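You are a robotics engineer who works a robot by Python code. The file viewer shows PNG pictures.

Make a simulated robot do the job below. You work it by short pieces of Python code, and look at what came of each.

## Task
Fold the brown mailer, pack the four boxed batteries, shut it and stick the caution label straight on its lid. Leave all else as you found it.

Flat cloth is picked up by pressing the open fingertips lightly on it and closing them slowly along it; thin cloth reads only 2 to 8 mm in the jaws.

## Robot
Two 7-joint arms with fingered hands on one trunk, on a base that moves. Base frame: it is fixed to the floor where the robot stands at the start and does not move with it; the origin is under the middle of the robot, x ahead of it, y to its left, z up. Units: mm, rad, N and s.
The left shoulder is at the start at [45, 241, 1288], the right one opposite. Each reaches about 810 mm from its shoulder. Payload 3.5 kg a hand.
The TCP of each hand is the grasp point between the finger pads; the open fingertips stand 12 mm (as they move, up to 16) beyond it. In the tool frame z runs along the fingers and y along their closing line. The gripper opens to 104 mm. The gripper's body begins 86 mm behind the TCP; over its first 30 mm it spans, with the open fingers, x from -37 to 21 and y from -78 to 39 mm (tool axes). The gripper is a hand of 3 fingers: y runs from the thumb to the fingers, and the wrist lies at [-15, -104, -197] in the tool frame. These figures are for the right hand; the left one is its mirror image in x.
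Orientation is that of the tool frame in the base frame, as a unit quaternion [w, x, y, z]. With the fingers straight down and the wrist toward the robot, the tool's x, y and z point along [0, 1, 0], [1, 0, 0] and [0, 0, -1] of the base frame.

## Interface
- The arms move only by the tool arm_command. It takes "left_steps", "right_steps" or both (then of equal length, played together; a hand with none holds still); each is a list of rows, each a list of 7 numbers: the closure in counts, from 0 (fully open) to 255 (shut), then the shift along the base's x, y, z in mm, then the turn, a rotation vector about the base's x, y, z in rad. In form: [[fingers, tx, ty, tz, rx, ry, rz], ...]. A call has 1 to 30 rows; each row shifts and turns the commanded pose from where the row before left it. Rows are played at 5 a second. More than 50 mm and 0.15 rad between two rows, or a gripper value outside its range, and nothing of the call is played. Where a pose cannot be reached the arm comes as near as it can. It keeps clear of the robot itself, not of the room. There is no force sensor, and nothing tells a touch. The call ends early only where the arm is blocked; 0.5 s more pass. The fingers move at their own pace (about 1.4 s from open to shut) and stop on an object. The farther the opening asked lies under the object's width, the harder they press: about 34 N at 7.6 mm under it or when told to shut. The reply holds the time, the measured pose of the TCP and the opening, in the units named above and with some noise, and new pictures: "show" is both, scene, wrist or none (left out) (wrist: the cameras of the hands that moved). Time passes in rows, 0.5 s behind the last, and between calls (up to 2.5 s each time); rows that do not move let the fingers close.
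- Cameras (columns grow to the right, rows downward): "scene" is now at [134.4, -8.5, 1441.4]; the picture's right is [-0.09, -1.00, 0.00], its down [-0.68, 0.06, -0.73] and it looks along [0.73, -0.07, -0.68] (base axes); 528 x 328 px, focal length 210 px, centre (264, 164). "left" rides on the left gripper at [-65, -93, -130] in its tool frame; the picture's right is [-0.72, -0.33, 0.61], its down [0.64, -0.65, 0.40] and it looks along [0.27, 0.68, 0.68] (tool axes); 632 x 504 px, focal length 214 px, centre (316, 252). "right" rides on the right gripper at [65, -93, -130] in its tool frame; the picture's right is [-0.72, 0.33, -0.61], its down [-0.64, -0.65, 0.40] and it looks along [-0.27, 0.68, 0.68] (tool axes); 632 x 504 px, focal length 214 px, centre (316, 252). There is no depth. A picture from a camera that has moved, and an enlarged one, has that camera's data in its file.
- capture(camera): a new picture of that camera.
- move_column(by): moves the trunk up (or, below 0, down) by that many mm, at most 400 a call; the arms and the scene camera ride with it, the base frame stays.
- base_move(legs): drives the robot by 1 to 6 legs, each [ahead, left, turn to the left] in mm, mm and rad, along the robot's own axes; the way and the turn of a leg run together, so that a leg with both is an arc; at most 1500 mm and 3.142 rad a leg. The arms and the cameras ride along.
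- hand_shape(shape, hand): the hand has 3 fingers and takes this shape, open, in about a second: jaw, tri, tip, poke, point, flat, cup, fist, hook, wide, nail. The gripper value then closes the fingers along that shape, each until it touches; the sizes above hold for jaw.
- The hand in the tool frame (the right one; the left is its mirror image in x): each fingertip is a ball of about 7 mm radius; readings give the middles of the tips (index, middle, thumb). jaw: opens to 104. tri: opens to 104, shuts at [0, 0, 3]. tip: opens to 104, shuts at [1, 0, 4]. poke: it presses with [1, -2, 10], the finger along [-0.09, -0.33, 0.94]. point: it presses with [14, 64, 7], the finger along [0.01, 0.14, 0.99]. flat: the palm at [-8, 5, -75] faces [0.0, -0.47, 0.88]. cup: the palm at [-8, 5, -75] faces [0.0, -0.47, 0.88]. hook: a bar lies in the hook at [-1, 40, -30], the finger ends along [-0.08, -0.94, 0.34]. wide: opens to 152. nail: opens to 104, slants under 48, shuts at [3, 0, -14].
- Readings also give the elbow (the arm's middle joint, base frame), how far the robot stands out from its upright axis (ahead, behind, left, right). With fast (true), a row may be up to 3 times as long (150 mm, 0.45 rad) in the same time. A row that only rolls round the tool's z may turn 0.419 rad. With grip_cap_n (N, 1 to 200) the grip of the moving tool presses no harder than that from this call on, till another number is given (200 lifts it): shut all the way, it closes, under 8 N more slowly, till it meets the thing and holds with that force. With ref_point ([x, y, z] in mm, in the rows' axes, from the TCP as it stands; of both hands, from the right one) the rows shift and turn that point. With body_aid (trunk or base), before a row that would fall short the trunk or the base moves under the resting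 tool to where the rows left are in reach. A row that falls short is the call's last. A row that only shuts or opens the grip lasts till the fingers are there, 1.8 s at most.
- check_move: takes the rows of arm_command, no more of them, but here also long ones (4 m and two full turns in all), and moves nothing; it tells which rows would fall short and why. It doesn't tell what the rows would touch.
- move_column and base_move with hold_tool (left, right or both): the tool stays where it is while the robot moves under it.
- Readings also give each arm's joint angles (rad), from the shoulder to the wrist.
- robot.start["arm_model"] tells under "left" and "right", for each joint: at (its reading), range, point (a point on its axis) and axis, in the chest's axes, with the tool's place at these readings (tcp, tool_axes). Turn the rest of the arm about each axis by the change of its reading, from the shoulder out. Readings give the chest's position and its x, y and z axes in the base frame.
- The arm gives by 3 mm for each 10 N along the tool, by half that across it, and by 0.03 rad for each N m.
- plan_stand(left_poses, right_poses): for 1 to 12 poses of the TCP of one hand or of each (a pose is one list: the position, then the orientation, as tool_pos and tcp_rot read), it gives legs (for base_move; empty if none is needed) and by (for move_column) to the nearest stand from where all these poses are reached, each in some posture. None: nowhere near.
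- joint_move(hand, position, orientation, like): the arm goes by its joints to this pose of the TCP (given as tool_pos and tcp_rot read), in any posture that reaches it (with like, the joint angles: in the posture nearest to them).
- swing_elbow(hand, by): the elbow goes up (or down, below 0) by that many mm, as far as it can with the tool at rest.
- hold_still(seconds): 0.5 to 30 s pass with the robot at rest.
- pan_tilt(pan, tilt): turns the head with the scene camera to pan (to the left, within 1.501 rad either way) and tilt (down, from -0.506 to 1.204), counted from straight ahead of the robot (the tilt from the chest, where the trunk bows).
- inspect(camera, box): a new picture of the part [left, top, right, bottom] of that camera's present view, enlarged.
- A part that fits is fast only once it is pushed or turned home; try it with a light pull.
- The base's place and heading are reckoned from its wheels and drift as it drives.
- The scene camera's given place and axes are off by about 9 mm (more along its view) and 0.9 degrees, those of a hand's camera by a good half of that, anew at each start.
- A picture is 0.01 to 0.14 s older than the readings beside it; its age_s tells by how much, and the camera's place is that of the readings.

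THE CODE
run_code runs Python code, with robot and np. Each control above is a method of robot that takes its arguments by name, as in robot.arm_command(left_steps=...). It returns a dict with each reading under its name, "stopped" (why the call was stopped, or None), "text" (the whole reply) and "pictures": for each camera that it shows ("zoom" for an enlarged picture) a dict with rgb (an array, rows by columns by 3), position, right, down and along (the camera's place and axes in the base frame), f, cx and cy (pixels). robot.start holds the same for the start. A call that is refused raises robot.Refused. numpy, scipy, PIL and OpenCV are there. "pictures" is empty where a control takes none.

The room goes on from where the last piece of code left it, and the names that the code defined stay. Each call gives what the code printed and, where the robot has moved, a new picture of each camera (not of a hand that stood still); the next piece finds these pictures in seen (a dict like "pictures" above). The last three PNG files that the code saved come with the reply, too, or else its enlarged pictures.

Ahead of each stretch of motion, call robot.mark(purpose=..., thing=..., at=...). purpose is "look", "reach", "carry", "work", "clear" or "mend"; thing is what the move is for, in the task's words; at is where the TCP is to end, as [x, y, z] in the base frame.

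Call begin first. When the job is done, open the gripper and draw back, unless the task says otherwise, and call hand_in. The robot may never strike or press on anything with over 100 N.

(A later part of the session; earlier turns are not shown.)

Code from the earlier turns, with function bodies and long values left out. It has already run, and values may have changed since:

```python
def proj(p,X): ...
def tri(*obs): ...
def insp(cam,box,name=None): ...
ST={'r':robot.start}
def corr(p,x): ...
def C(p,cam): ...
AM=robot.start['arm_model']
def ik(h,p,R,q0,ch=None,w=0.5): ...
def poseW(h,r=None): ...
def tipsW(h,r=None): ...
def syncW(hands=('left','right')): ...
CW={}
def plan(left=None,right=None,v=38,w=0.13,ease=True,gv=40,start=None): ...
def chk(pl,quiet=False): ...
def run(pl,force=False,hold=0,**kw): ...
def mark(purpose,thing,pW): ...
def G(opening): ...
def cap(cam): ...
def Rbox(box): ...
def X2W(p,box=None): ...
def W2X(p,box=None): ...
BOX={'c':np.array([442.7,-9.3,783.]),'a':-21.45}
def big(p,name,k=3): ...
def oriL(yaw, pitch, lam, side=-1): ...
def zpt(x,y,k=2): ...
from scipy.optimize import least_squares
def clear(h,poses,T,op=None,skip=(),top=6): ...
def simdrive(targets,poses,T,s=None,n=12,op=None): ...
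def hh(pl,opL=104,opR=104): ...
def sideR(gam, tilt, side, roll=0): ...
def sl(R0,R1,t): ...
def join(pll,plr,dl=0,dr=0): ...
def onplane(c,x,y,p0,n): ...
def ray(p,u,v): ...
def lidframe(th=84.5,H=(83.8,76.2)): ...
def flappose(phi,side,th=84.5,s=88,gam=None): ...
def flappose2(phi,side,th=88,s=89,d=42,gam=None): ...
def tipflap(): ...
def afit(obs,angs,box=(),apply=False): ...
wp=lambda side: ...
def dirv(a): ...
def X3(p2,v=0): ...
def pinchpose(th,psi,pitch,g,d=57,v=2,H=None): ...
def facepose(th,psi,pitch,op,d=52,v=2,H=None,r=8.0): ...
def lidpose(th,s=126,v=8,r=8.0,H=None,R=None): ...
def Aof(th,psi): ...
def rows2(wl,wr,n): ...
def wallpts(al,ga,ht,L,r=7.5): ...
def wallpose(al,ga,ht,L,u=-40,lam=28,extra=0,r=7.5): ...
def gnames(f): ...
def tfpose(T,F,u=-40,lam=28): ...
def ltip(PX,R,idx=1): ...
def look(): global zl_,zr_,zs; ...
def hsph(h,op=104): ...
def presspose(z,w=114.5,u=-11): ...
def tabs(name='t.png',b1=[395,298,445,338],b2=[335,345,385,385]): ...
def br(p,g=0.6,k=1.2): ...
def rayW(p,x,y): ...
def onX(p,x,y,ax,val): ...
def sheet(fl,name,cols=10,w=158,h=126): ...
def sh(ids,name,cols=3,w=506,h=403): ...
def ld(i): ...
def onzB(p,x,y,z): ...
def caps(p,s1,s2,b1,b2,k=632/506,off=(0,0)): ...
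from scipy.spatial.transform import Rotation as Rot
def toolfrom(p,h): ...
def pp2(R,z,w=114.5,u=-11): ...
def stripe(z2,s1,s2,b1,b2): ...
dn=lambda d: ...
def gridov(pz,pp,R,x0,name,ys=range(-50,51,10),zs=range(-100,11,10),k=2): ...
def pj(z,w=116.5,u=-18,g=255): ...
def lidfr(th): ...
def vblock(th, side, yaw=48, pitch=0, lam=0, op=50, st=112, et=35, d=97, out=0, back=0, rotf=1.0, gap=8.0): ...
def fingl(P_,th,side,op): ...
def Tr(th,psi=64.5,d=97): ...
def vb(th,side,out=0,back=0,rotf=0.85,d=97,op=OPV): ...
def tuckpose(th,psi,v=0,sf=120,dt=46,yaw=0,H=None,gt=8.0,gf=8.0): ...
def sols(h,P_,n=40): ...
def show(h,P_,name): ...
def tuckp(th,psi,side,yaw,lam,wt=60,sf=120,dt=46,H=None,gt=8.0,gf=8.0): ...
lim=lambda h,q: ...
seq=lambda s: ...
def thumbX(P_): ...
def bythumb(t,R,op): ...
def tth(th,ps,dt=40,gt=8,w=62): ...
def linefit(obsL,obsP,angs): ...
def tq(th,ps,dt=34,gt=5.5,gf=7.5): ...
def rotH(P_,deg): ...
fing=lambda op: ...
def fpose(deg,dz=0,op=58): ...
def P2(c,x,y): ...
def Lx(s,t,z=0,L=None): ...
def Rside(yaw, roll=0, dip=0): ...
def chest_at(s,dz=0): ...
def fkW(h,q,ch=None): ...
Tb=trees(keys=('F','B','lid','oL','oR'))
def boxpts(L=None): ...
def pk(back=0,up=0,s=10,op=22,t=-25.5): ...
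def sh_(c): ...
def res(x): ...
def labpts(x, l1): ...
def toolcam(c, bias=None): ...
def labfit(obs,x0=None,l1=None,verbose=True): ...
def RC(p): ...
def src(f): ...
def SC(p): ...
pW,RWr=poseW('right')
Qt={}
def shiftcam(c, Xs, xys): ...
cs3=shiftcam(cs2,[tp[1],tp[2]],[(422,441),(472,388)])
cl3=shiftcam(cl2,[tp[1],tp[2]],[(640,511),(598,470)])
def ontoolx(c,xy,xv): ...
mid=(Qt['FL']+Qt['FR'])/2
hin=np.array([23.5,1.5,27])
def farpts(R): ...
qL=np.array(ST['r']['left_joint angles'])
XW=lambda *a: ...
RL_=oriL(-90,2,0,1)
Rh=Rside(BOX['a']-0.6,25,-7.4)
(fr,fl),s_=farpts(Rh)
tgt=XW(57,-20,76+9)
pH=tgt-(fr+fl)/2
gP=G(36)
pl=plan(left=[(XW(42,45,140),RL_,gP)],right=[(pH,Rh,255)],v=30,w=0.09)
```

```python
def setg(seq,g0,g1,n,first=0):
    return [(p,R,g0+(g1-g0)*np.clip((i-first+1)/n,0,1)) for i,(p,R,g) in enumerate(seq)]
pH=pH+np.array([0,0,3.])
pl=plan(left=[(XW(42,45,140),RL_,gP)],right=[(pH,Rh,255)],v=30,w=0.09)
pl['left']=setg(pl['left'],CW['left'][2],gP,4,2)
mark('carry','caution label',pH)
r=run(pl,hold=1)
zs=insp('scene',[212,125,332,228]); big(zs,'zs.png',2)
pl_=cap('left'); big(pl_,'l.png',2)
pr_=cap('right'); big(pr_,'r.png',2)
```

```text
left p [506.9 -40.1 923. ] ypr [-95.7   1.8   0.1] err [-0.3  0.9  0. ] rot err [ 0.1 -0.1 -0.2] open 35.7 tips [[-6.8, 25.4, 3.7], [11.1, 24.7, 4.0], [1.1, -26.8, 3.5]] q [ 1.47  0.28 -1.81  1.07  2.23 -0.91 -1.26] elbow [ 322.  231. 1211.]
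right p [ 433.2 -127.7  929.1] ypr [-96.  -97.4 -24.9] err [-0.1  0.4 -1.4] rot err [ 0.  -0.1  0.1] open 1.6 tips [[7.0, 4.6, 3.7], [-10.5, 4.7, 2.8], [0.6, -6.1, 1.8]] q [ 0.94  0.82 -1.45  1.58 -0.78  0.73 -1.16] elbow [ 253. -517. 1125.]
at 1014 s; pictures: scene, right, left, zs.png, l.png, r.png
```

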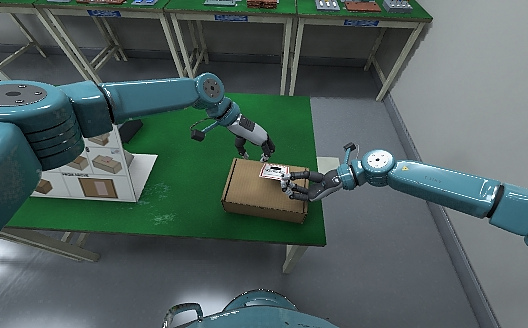

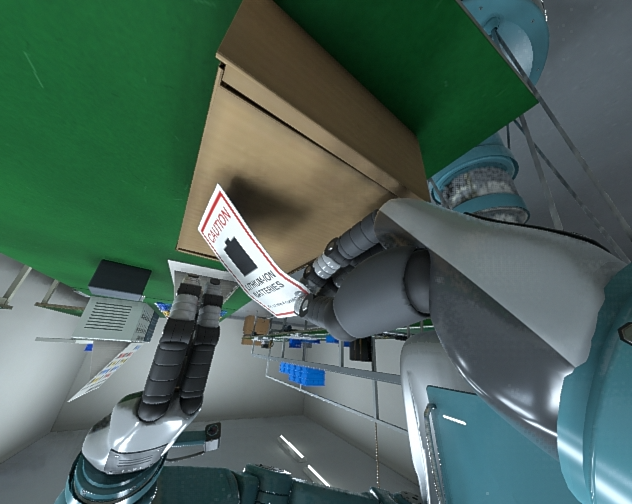

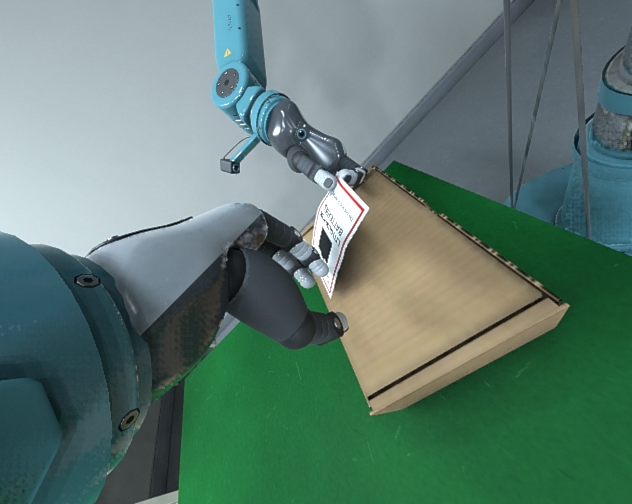

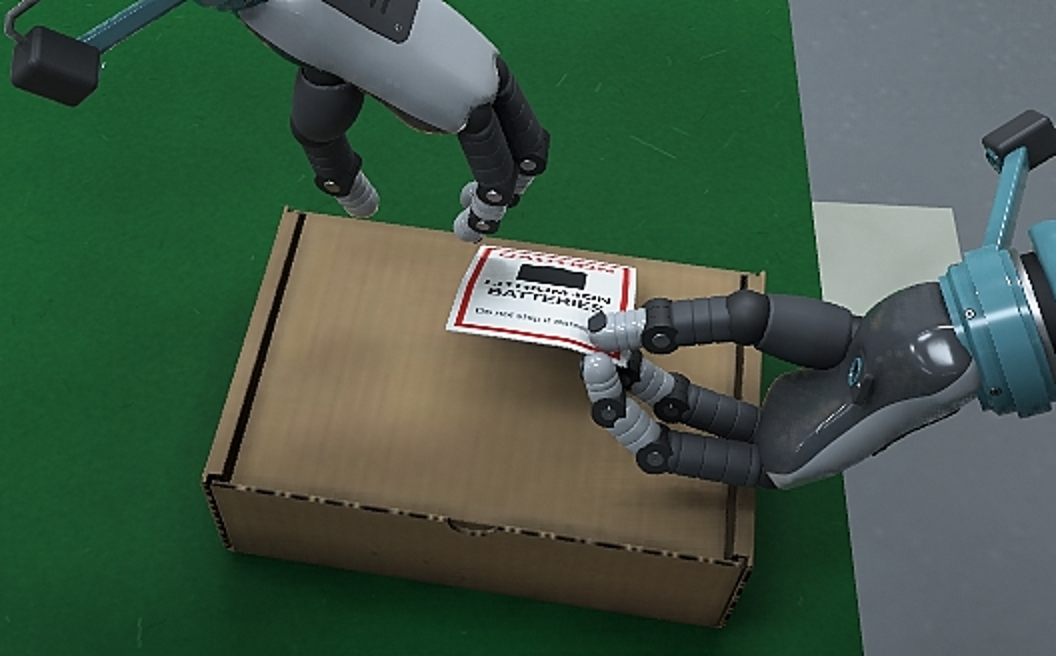

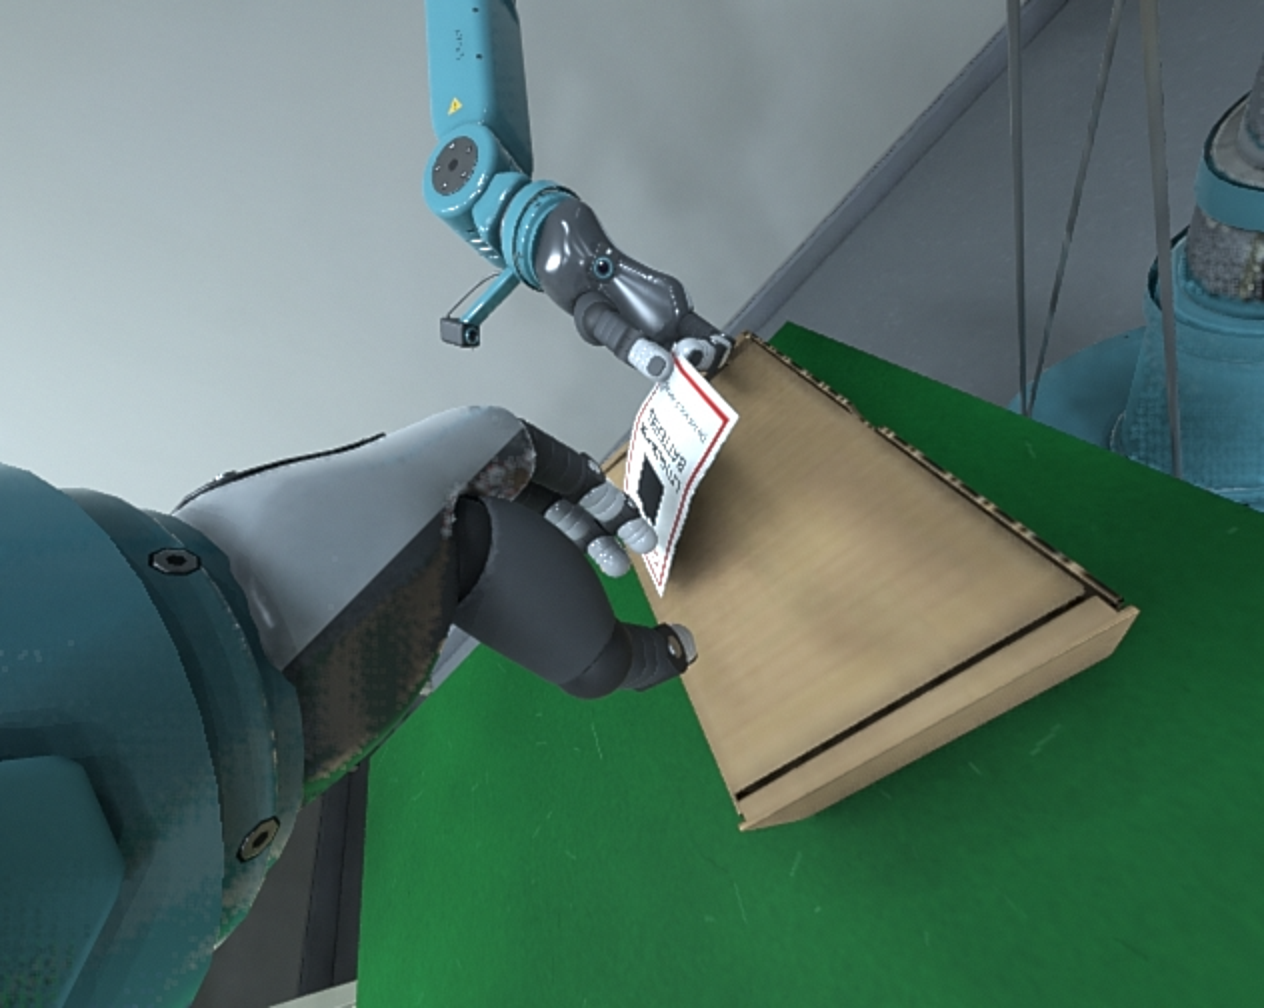

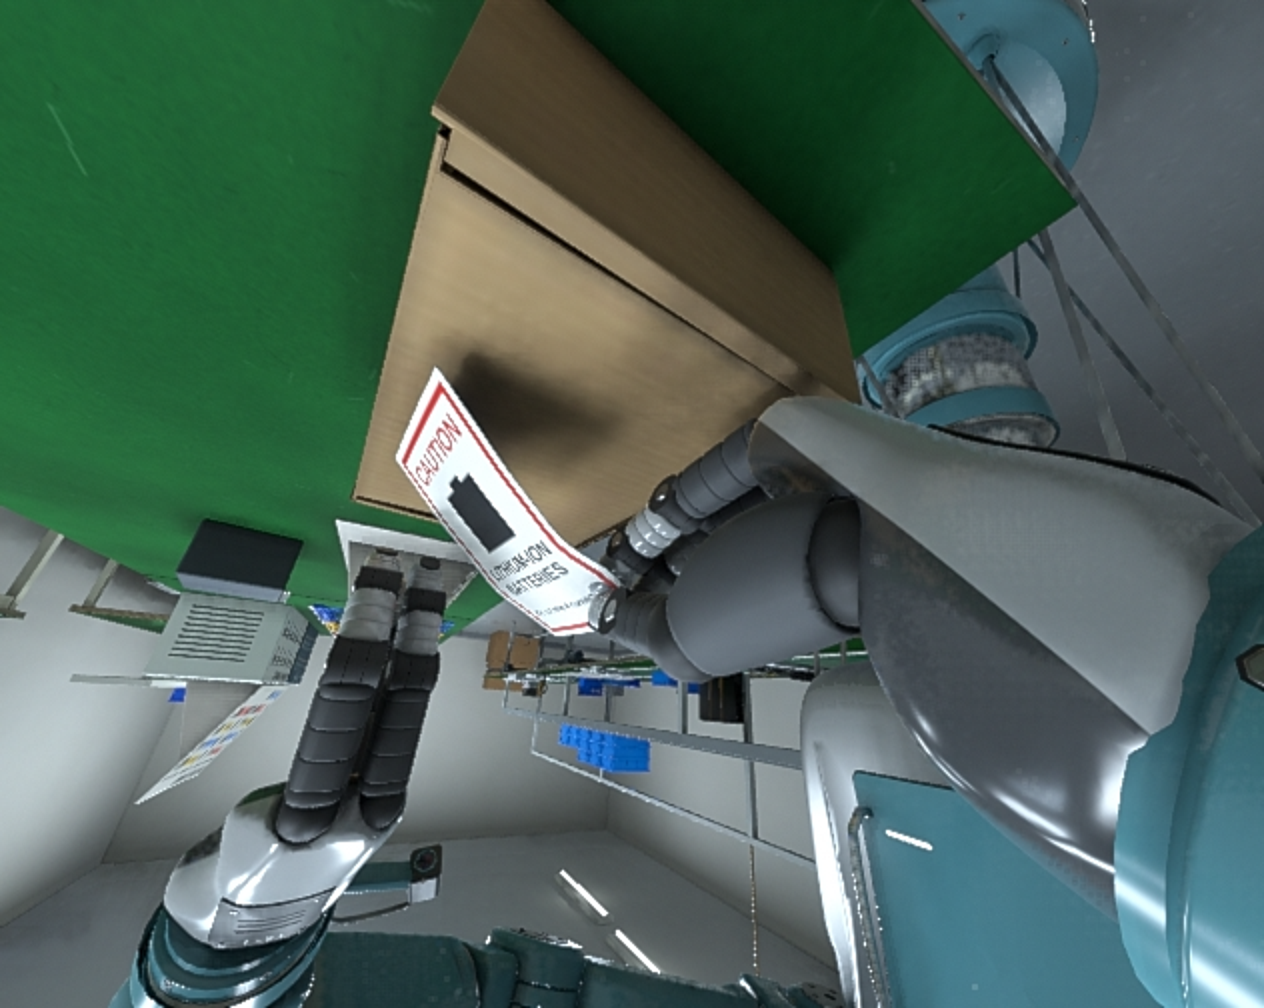

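```python
za=insp('scene',[254,156,304,187]); big(za,'zs.png',2)
zb=insp('left',[290,160,480,312]); big(zb,'zl.png',2)
zc=insp('right',[165,170,365,330]); big(zc,'zr.png',2)
```

```text
at 1014 s; pictures: zs.png, zl.png, zr.png
```

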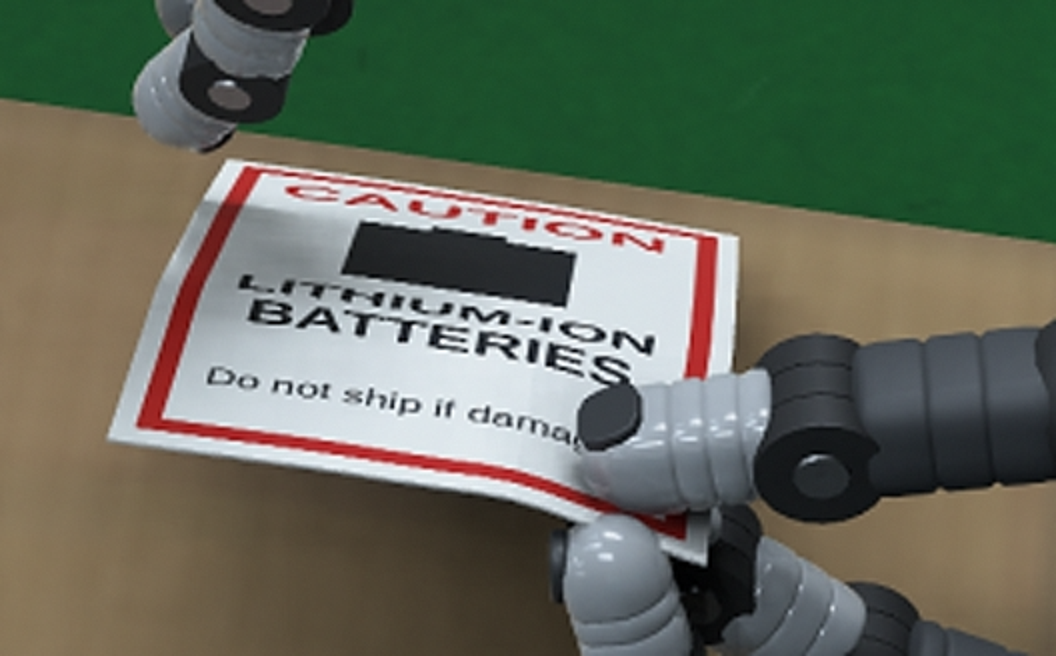

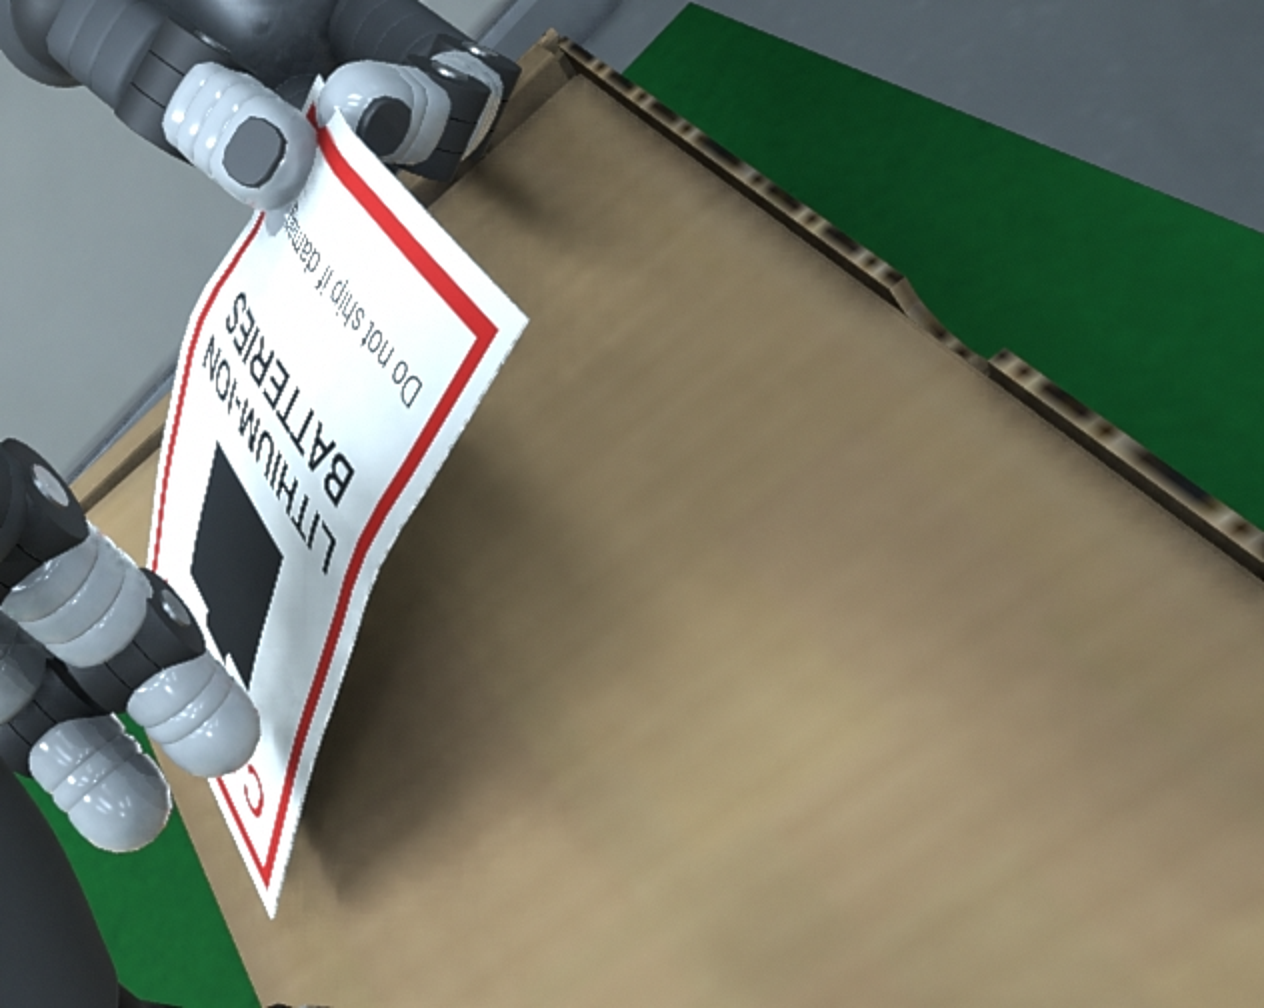

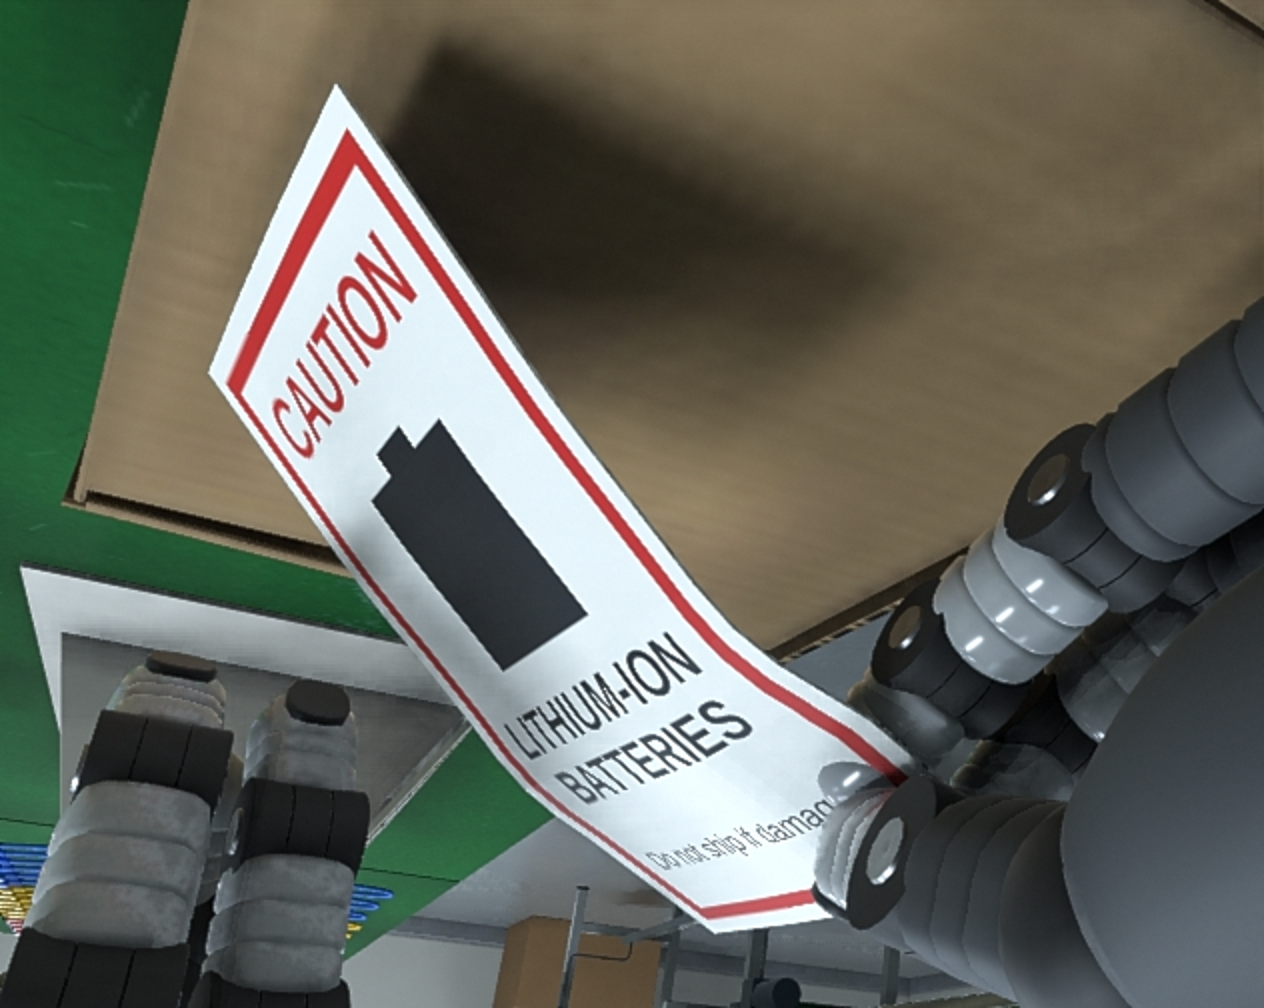

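```python
BXP={'BL':(78.5,122.3,79),'BR':(78.5,-122.3,79),'FL':(-78.5,122.3,79),'FR':(-78.5,-122.3,79),'fl':(-78.5,122,-2),'fr':(-78.5,-122,-2),'bl':(78.5,122,-2),'br':(78.5,-122,-2)}
def bundle(boxobs,labobs,x0=None,cons=()):
    cams=sorted({o[0] for o in boxobs+labobs}); keys=sorted({o[3] for o in labobs})
    base={'scene':SC,'left':lambda p:C(p,'left'),'right':RC}
    cc={id(o[1]):base[o[0]](o[1]) for o in boxobs+labobs}
    def res(x):
        r=[]; D={c:x[6*i:6*i+6] for i,c in enumerate(cams)}; P={k:x[6*len(cams)+3*i:6*len(cams)+3*i+3] for i,k in enumerate(keys)}
        for obs,T,w in ((boxobs,BXP,1.0),(labobs,P,2.0)):
            for cam,pic,xy,k in obs:
                c=corr(cc[id(pic)],D[cam]); Xw=X2W(np.array(T[k],float)); u=proj(c,Xw); t=zpt(*xy); s=np.linalg.norm(Xw-c['position'])/c['f']*abs((Xw-c['position'])@c['along'])/np.linalg.norm(Xw-c['position'])
                r+=[w*s*(u[0]-t[0]),w*s*(u[1]-t[1])]
        for c in cams: r+=list(D[c][:3]/4)+list(D[c][3:]/0.008)
        for a,b,L in cons: r.append(2*(np.linalg.norm(P[a]-P[b])-L))
        return np.array(r)
    x=np.r_[np.zeros(6*len(cams)),np.concatenate([(x0 or {}).get(k,(0,-20,100)) for k in keys])]
    s=least_squares(res,x); P={k:s.x[6*len(cams)+3*i:6*len(cams)+3*i+3] for i,k in enumerate(keys)}
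    print('rms',np.sqrt(np.mean(s.fun**2)).round(2),'max',np.abs(s.fun).max().round(1),{c:s.x[6*i:6*i+6].round(3).tolist() for i,c in enumerate(cams)})
    for k in keys: print(k,P[k].round(1))
    return P
bo=[('scene',zs,(287,206),'BL'),('scene',zs,(765,272),'BR'),('scene',zs,(203,478),'FL'),('scene',zs,(752,565),'FR'),('scene',zs,(226,550),'fl'),('scene',zs,(721,628),'fr'),
    ('left',pl_,(742,830),'BL'),('left',pl_,(1139,610),'FL'),('left',zb,(553,29),'FR'),('left',pl_,(1116,650),'fl'),
    ('right',pr_,(432,113),'BR'),('right',zc,(62,503),'BL'),('right',pr_,(832,275),'fr')]
lo=[('scene',za,(225,159),'FL'),('scene',za,(740,236),'FR'),('scene',za,(107,440),'NL'),('scene',za,(706,567),'NR'),
    ('left',zb,(271,919),'FL'),('left',zb,(528,320),'NL'),('left',zb,(318,74),'NR'),('left',zb,(378,565),'HL'),('left',zb,(190,318),'HR'),
    ('right',zc,(336,84),'FR'),('right',zc,(208,373),'FL'),('right',zc,(716,934),'NL'),('right',zc,(530,795),'HL'),('right',zc,(735,632),'HR')]
P=bundle(bo,lo,cons=[('FL','FR',76.2)])
e=P['FL']-P['FR']; print('far edge',e.round(1),'yaw',np.degrees(np.arctan2(-e[0],e[1])).round(2),'tilt',np.degrees(np.arcsin(e[2]/76.2)).round(2))
m=P['FL']-P['HL']; n=np.cross(m,e); n/=np.linalg.norm(n); print('main',m.round(1),np.linalg.norm(m).round(1),'normal',n.round(3), 'tab',(P['HL']-P['NL']).round(1))
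print('tcp X',W2X(poseW('right')[0]).round(1))
```

```text
rms 0.6 max 2.0 {'left': [2.9, -0.204, -2.485, 0.002, -0.008, 0.009], 'right': [-3.69, -0.889, -2.016, -0.002, 0.005, -0.003], 'scene': [-1.497, 0.936, -1.453, 0.004, 0.001, -0.0]}
FL [62.8 17.7 89.9]
FR [ 61.3 -58.7  89.9]
HL [  4.3  19.2 140.2]
HR [  8.6 -57.7 135.6]
NL [-29.7  19.8 155.9]
NR [-33.2 -56.4 152.2]
far edge [ 1.4 76.4  0. ] yaw -1.09 tilt 0.01
main [ 58.5  -1.5 -50.3] 77.1 normal [ 0.652 -0.013  0.758] tab [ 34.   -0.7 -15.7]
tcp X [-23.3 -48.4 146.1]
at 1014 s; pictures: none, as the robot has not moved
```

```python
yawR=BOX['a']-0.6+1.2
def layp(rho,beta,gap=0):
    r_,b_=np.radians(rho),np.radians(beta)
    hu,hz=57-76.2*np.cos(b_),75+gap+76.2*np.sin(b_)
    ru,rz=25.5*np.cos(r_)+3*np.sin(r_),-25.5*np.sin(r_)+3*np.cos(r_)
    return (XW(hu-ru-3.1+0.6,-50.0,hz-rz-1.7+1.0),Rside(yawR,rho,-7.4),255)
way=[layp(28,43,5),layp(31,45),layp(40,37),layp(50,29),layp(60,21)]
for w_ in way: print(W2X(w_[0]).round(1),clear('right',[w_],Tb,op=2,top=2))
pl=plan(right=way,v=6,w=0.06); print(len(pl['right']))
print(hh({'right':pl['right'],'left':[CW['left']]*len(pl['right'])},36,2))
mark('carry','caution label',way[-1][0])
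r=run(pl,hold=1)
zs=insp('scene',[212,125,332,228])
za=insp('scene',[254,156,304,194]); big(za,'zs.png',2)
pl_=cap('left'); pr_=cap('right'); big(pr_,'r.png',2)
zb=insp('left',[290,160,480,312]); big(zb,'zl.png',2)
```

```text
[-25.2 -50.  140.6] [(12.7, 0, ('knuckle', 'oR')), (18.0, 0, ('knuckle', 'lid'))]
[-22.8 -50.  138.7] [(11.7, 0, ('knuckle', 'oR')), (17.1, 0, ('knuckle', 'lid'))]
[-27.8 -50.  134.3] [(10.3, 0, ('knuckle', 'oR')), (15.8, 0, ('knuckle', 'lid'))]
[-30.8 -50.  128.8] [(9.3, 0, ('knuckle', 'oR')), (14.9, 0, ('knuckle', 'lid'))]
[-32.  -50.  122.2] [(8.0, 0, ('knuckle', 'oR')), (12.8, 0, ('knuckle', 'F'))]
12
(65.4, 0, 'f1', 'tipT')
right p [ 424.3 -128.2  904.4] ypr [-94.9 -97.3 -59.9] err [-0.   0.3 -0.8] rot err [-0.1 -0.1  0.1] open 1.6 tips [[5.4, 4.7, 3.1], [-10.2, 5.2, 1.8], [0.6, -6.1, 1.8]] q [ 0.93  0.66 -1.46  1.22 -0.52  1.15 -0.91] elbow [ 268. -475. 1102.]
at 1017 s; pictures: scene, right, zs.png, r.png, zl.png
```

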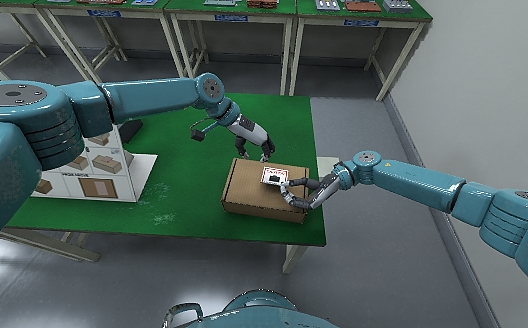

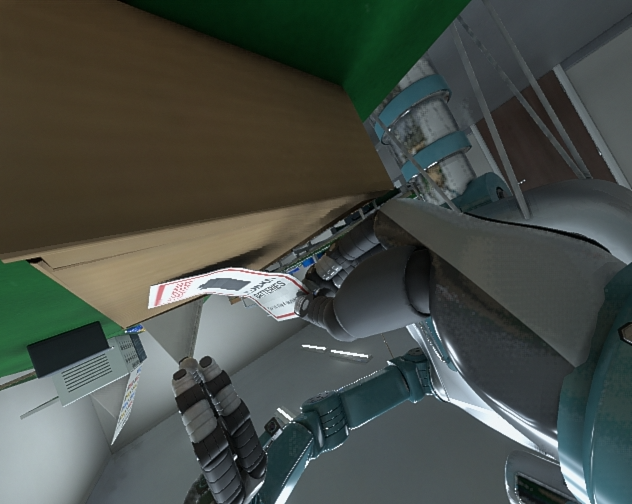

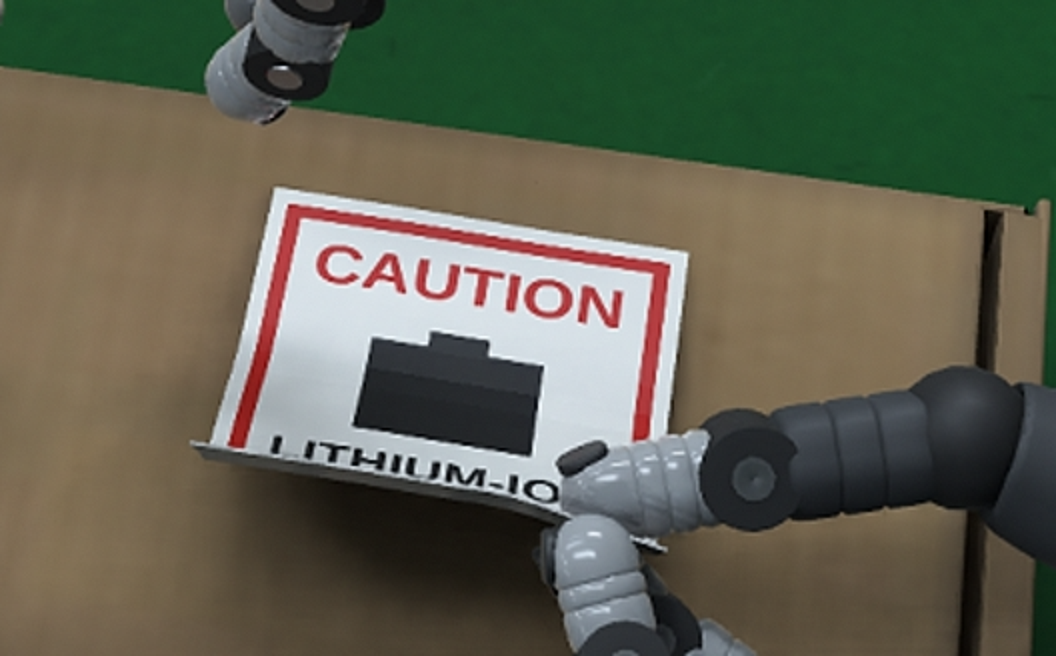

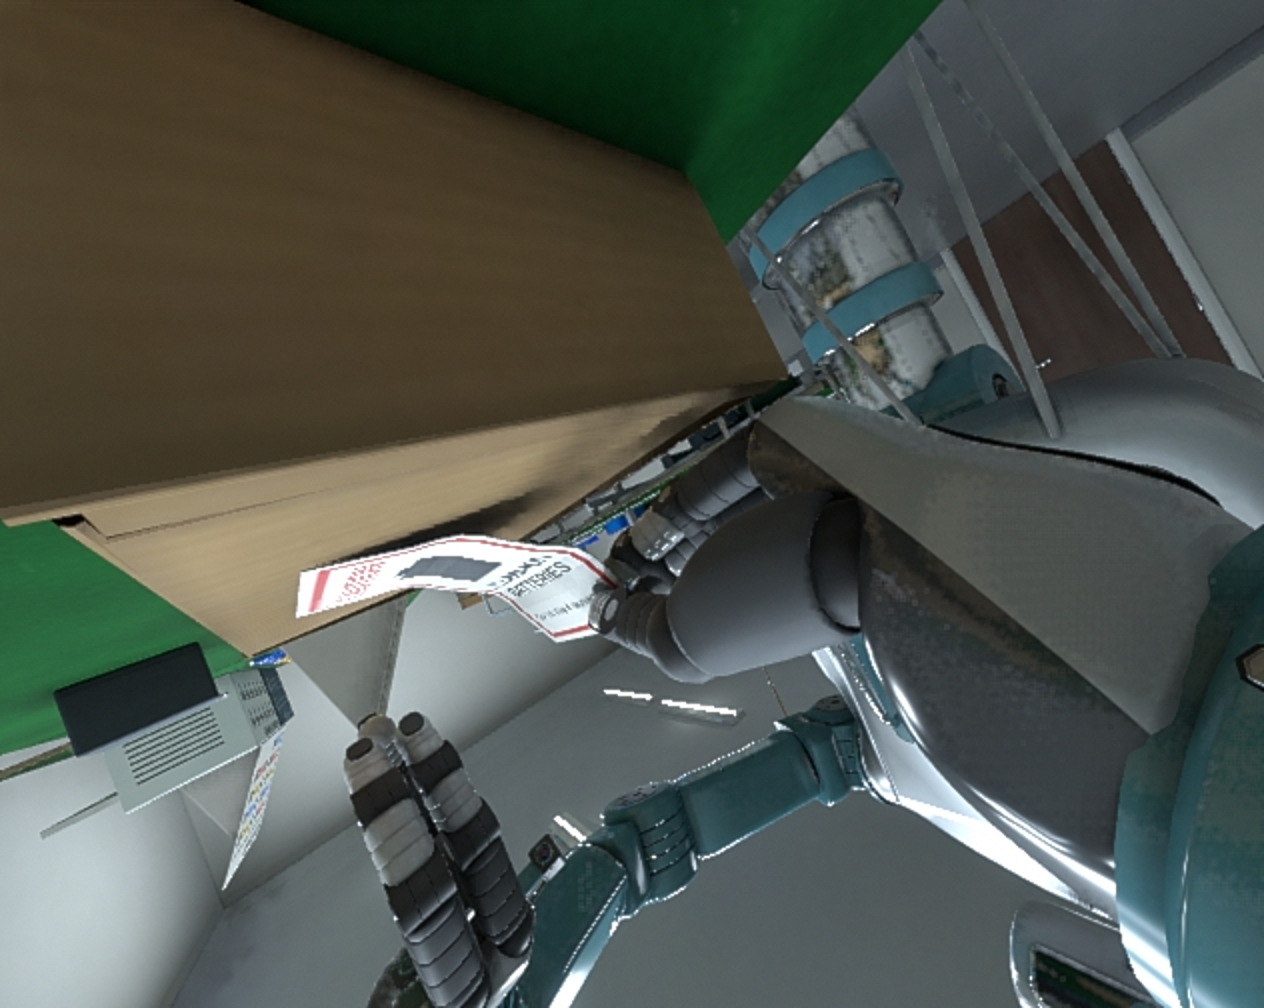

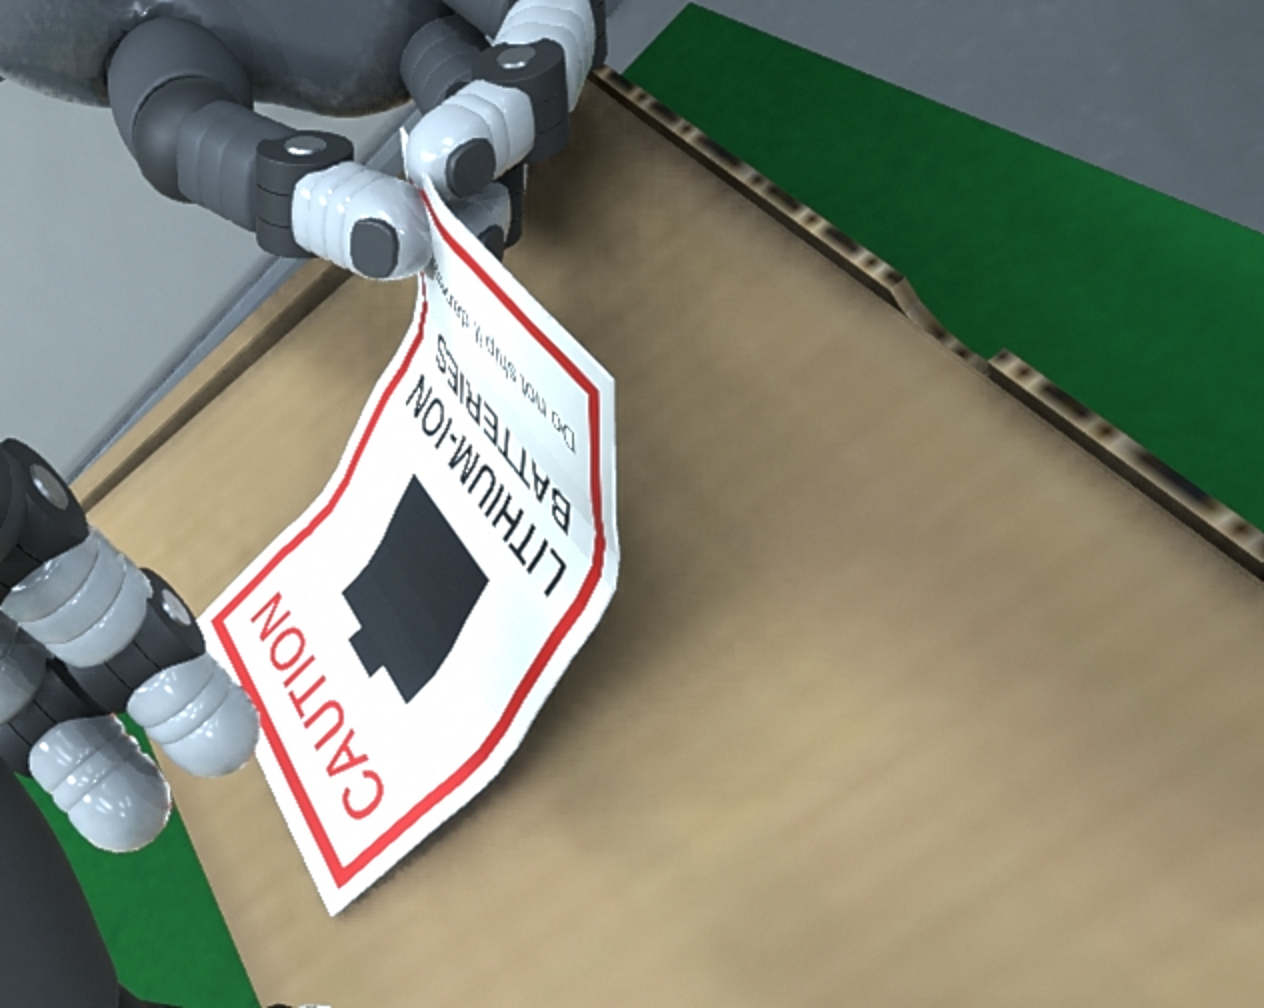

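```python
bo=[('scene',zs,(287,206),'BL'),('scene',za,(1047,200),'BR'),('scene',zs,(203,478),'FL'),('scene',zs,(226,550),'fl'),('scene',zs,(721,628),'fr'),
    ('left',pl_,(742,830),'BL'),('left',pl_,(1139,610),'FL'),('left',zb,(553,29),'FR'),('left',pl_,(1116,650),'fl'),
    ('right',pr_,(3,523),'BR'),('right',pr_,(248,657),'BL'),('right',pr_,(683,170),'fr'),('right',pr_,(790,378),'FR')]
lo=[('scene',za,(275,186),'FL'),('scene',za,(689,253),'FR'),('scene',za,(190,442),'NL'),('scene',za,(668,550),'NR'),
    ('left',zb,(333,916),'FL'),('left',zb,(196,621),'FR'),('left',zb,(613,379),'NL'),('left',zb,(402,128),'NR'),('left',zb,(500,775),'GL'),('left',zb,(322,495),'GR'),('left',zb,(619,575),'HL'),
    ('right',pr_,(301,572),'FR'),('right',pr_,(296,618),'FL'),('right',pr_,(556,642),'NL'),('right',pr_,(462,534),'GR'),('right',pr_,(420,590),'GL'),('right',pr_,(505,597),'HL')]
P=bundle(bo,lo,cons=[('FL','FR',76.2)])
e=P['FL']-P['FR']; print('far edge',e.round(1),'yaw',np.degrees(np.arctan2(-e[0],e[1])).round(2))
print('tcp X',W2X(poseW('right')[0]).round(1), 'left tips',W2X(tipsW('left')).round(1))
big(zs,'zs.png',2)
```

```text
rms 0.75 max 2.4 {'left': [2.337, 0.046, -2.256, 0.002, -0.007, 0.006], 'right': [-1.187, 0.265, -1.252, -0.001, -0.001, 0.002], 'scene': [-1.979, 0.145, -2.225, 0.003, 0.002, -0.0]}
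FL [57.3 17.9 79.9]
FR [ 55.6 -58.6  79.3]
GL [16.5 21.  87.4]
GR [ 17.7 -58.1  82.8]
HL [-16.8  19.2 105.6]
NL [-32.3  18.6 136.8]
NR [-37.3 -57.9 133. ]
far edge [ 1.7 76.4  0.7] yaw -1.26
tcp X [-32.1 -49.7 121.4] left tips [[ 34.6  20.2 137.1]
 [ 52.5  20.9 136.8]
 [ 42.7  72.4 135.6]]
at 1017 s; pictures: zs.png
```

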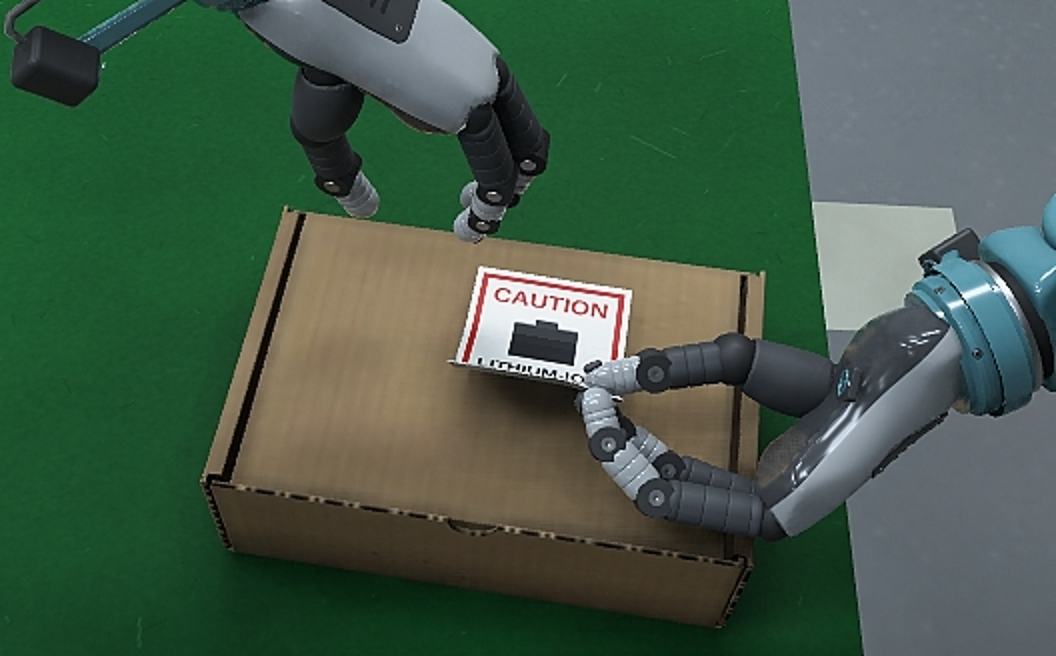

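```python
pR0,RR0,_=CW['right']; cf=XW(57,-20,78); Rz_=Rot.from_euler('z',1.3,degrees=True)
pR1=cf+Rz_.apply(pR0-cf); RR1=Rz_*RR0; du=Rbox(BOX).apply([1,0,0])
L_=[XW(41.5,38,138),XW(40,20,131),XW(38.5,0,122),XW(37.3,-15,112),XW(37,-20,102),XW(37,-20,95),XW(37,-20,91),XW(37,-20,88),XW(37,-20,86),XW(37,-20,84.5)]
fy=[.2,.5,.8,1,1,1,1,1,1,1]; su=[0,0,0,0,0,0.5,3,6,6.5,6.5]
pl={'left':[(p,RL_,gP) for p in L_],'right':[(pR0+(pR1-pR0)*f+du*s,Rot.from_euler('z',1.3*f,degrees=True)*RR0,255) for f,s in zip(fy,su)]}
print(hh(pl,36,2),clear('right',pl['right'],Tb,op=2,top=2))
mark('work','caution label',L_[-1])
r=run(pl,hold=2)
print('left tips',W2X(tipsW('left')).round(1))
za=insp('scene',[244,150,314,198]); big(za,'zs.png',2)
zb=insp('left',[270,190,440,326]); big(zb,'zl.png',2)
zc=insp('right',[110,220,330,340]); big(zc,'zr.png',2)
```

```text
(29.2, 8, 'f1', 't1') [(8.2, 0, ('knuckle', 'oR')), (13.2, 0, ('knuckle', 'F'))]
left p [ 494.9 -105.   871.8] ypr [-95.6   1.6   0.1] err [-1.   0.3  4.3] rot err [ 0.4 -0.2 -0.1] open 34.5 tips [[-6.8, 25.4, 3.7], [11.1, 24.7, 4.0], [0.3, -26.0, 3.4]] q [ 1.37  0.07 -1.85  0.88  2.25 -0.83 -1.28] elbow [ 323.  161. 1179.]
right p [ 430.  -130.1  905. ] ypr [-94.2 -97.  -59.8] err [-1.3  1.1 -0.2] rot err [-0.2 -0.2 -0.3] open 1.6 tips [[5.4, 4.7, 3.1], [-10.2, 5.2, 1.8], [0.6, -6.1, 1.8]] q [ 0.94  0.63 -1.46  1.16 -0.52  1.2  -0.92] elbow [ 274. -472. 1105.]
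left tips [[ 29.2 -45.3  85.8]
 [ 47.1 -44.6  85.5]
 [ 36.4   6.1  84.7]]
at 1019 s; pictures: scene, right, left, zs.png, zl.png, zr.png
```

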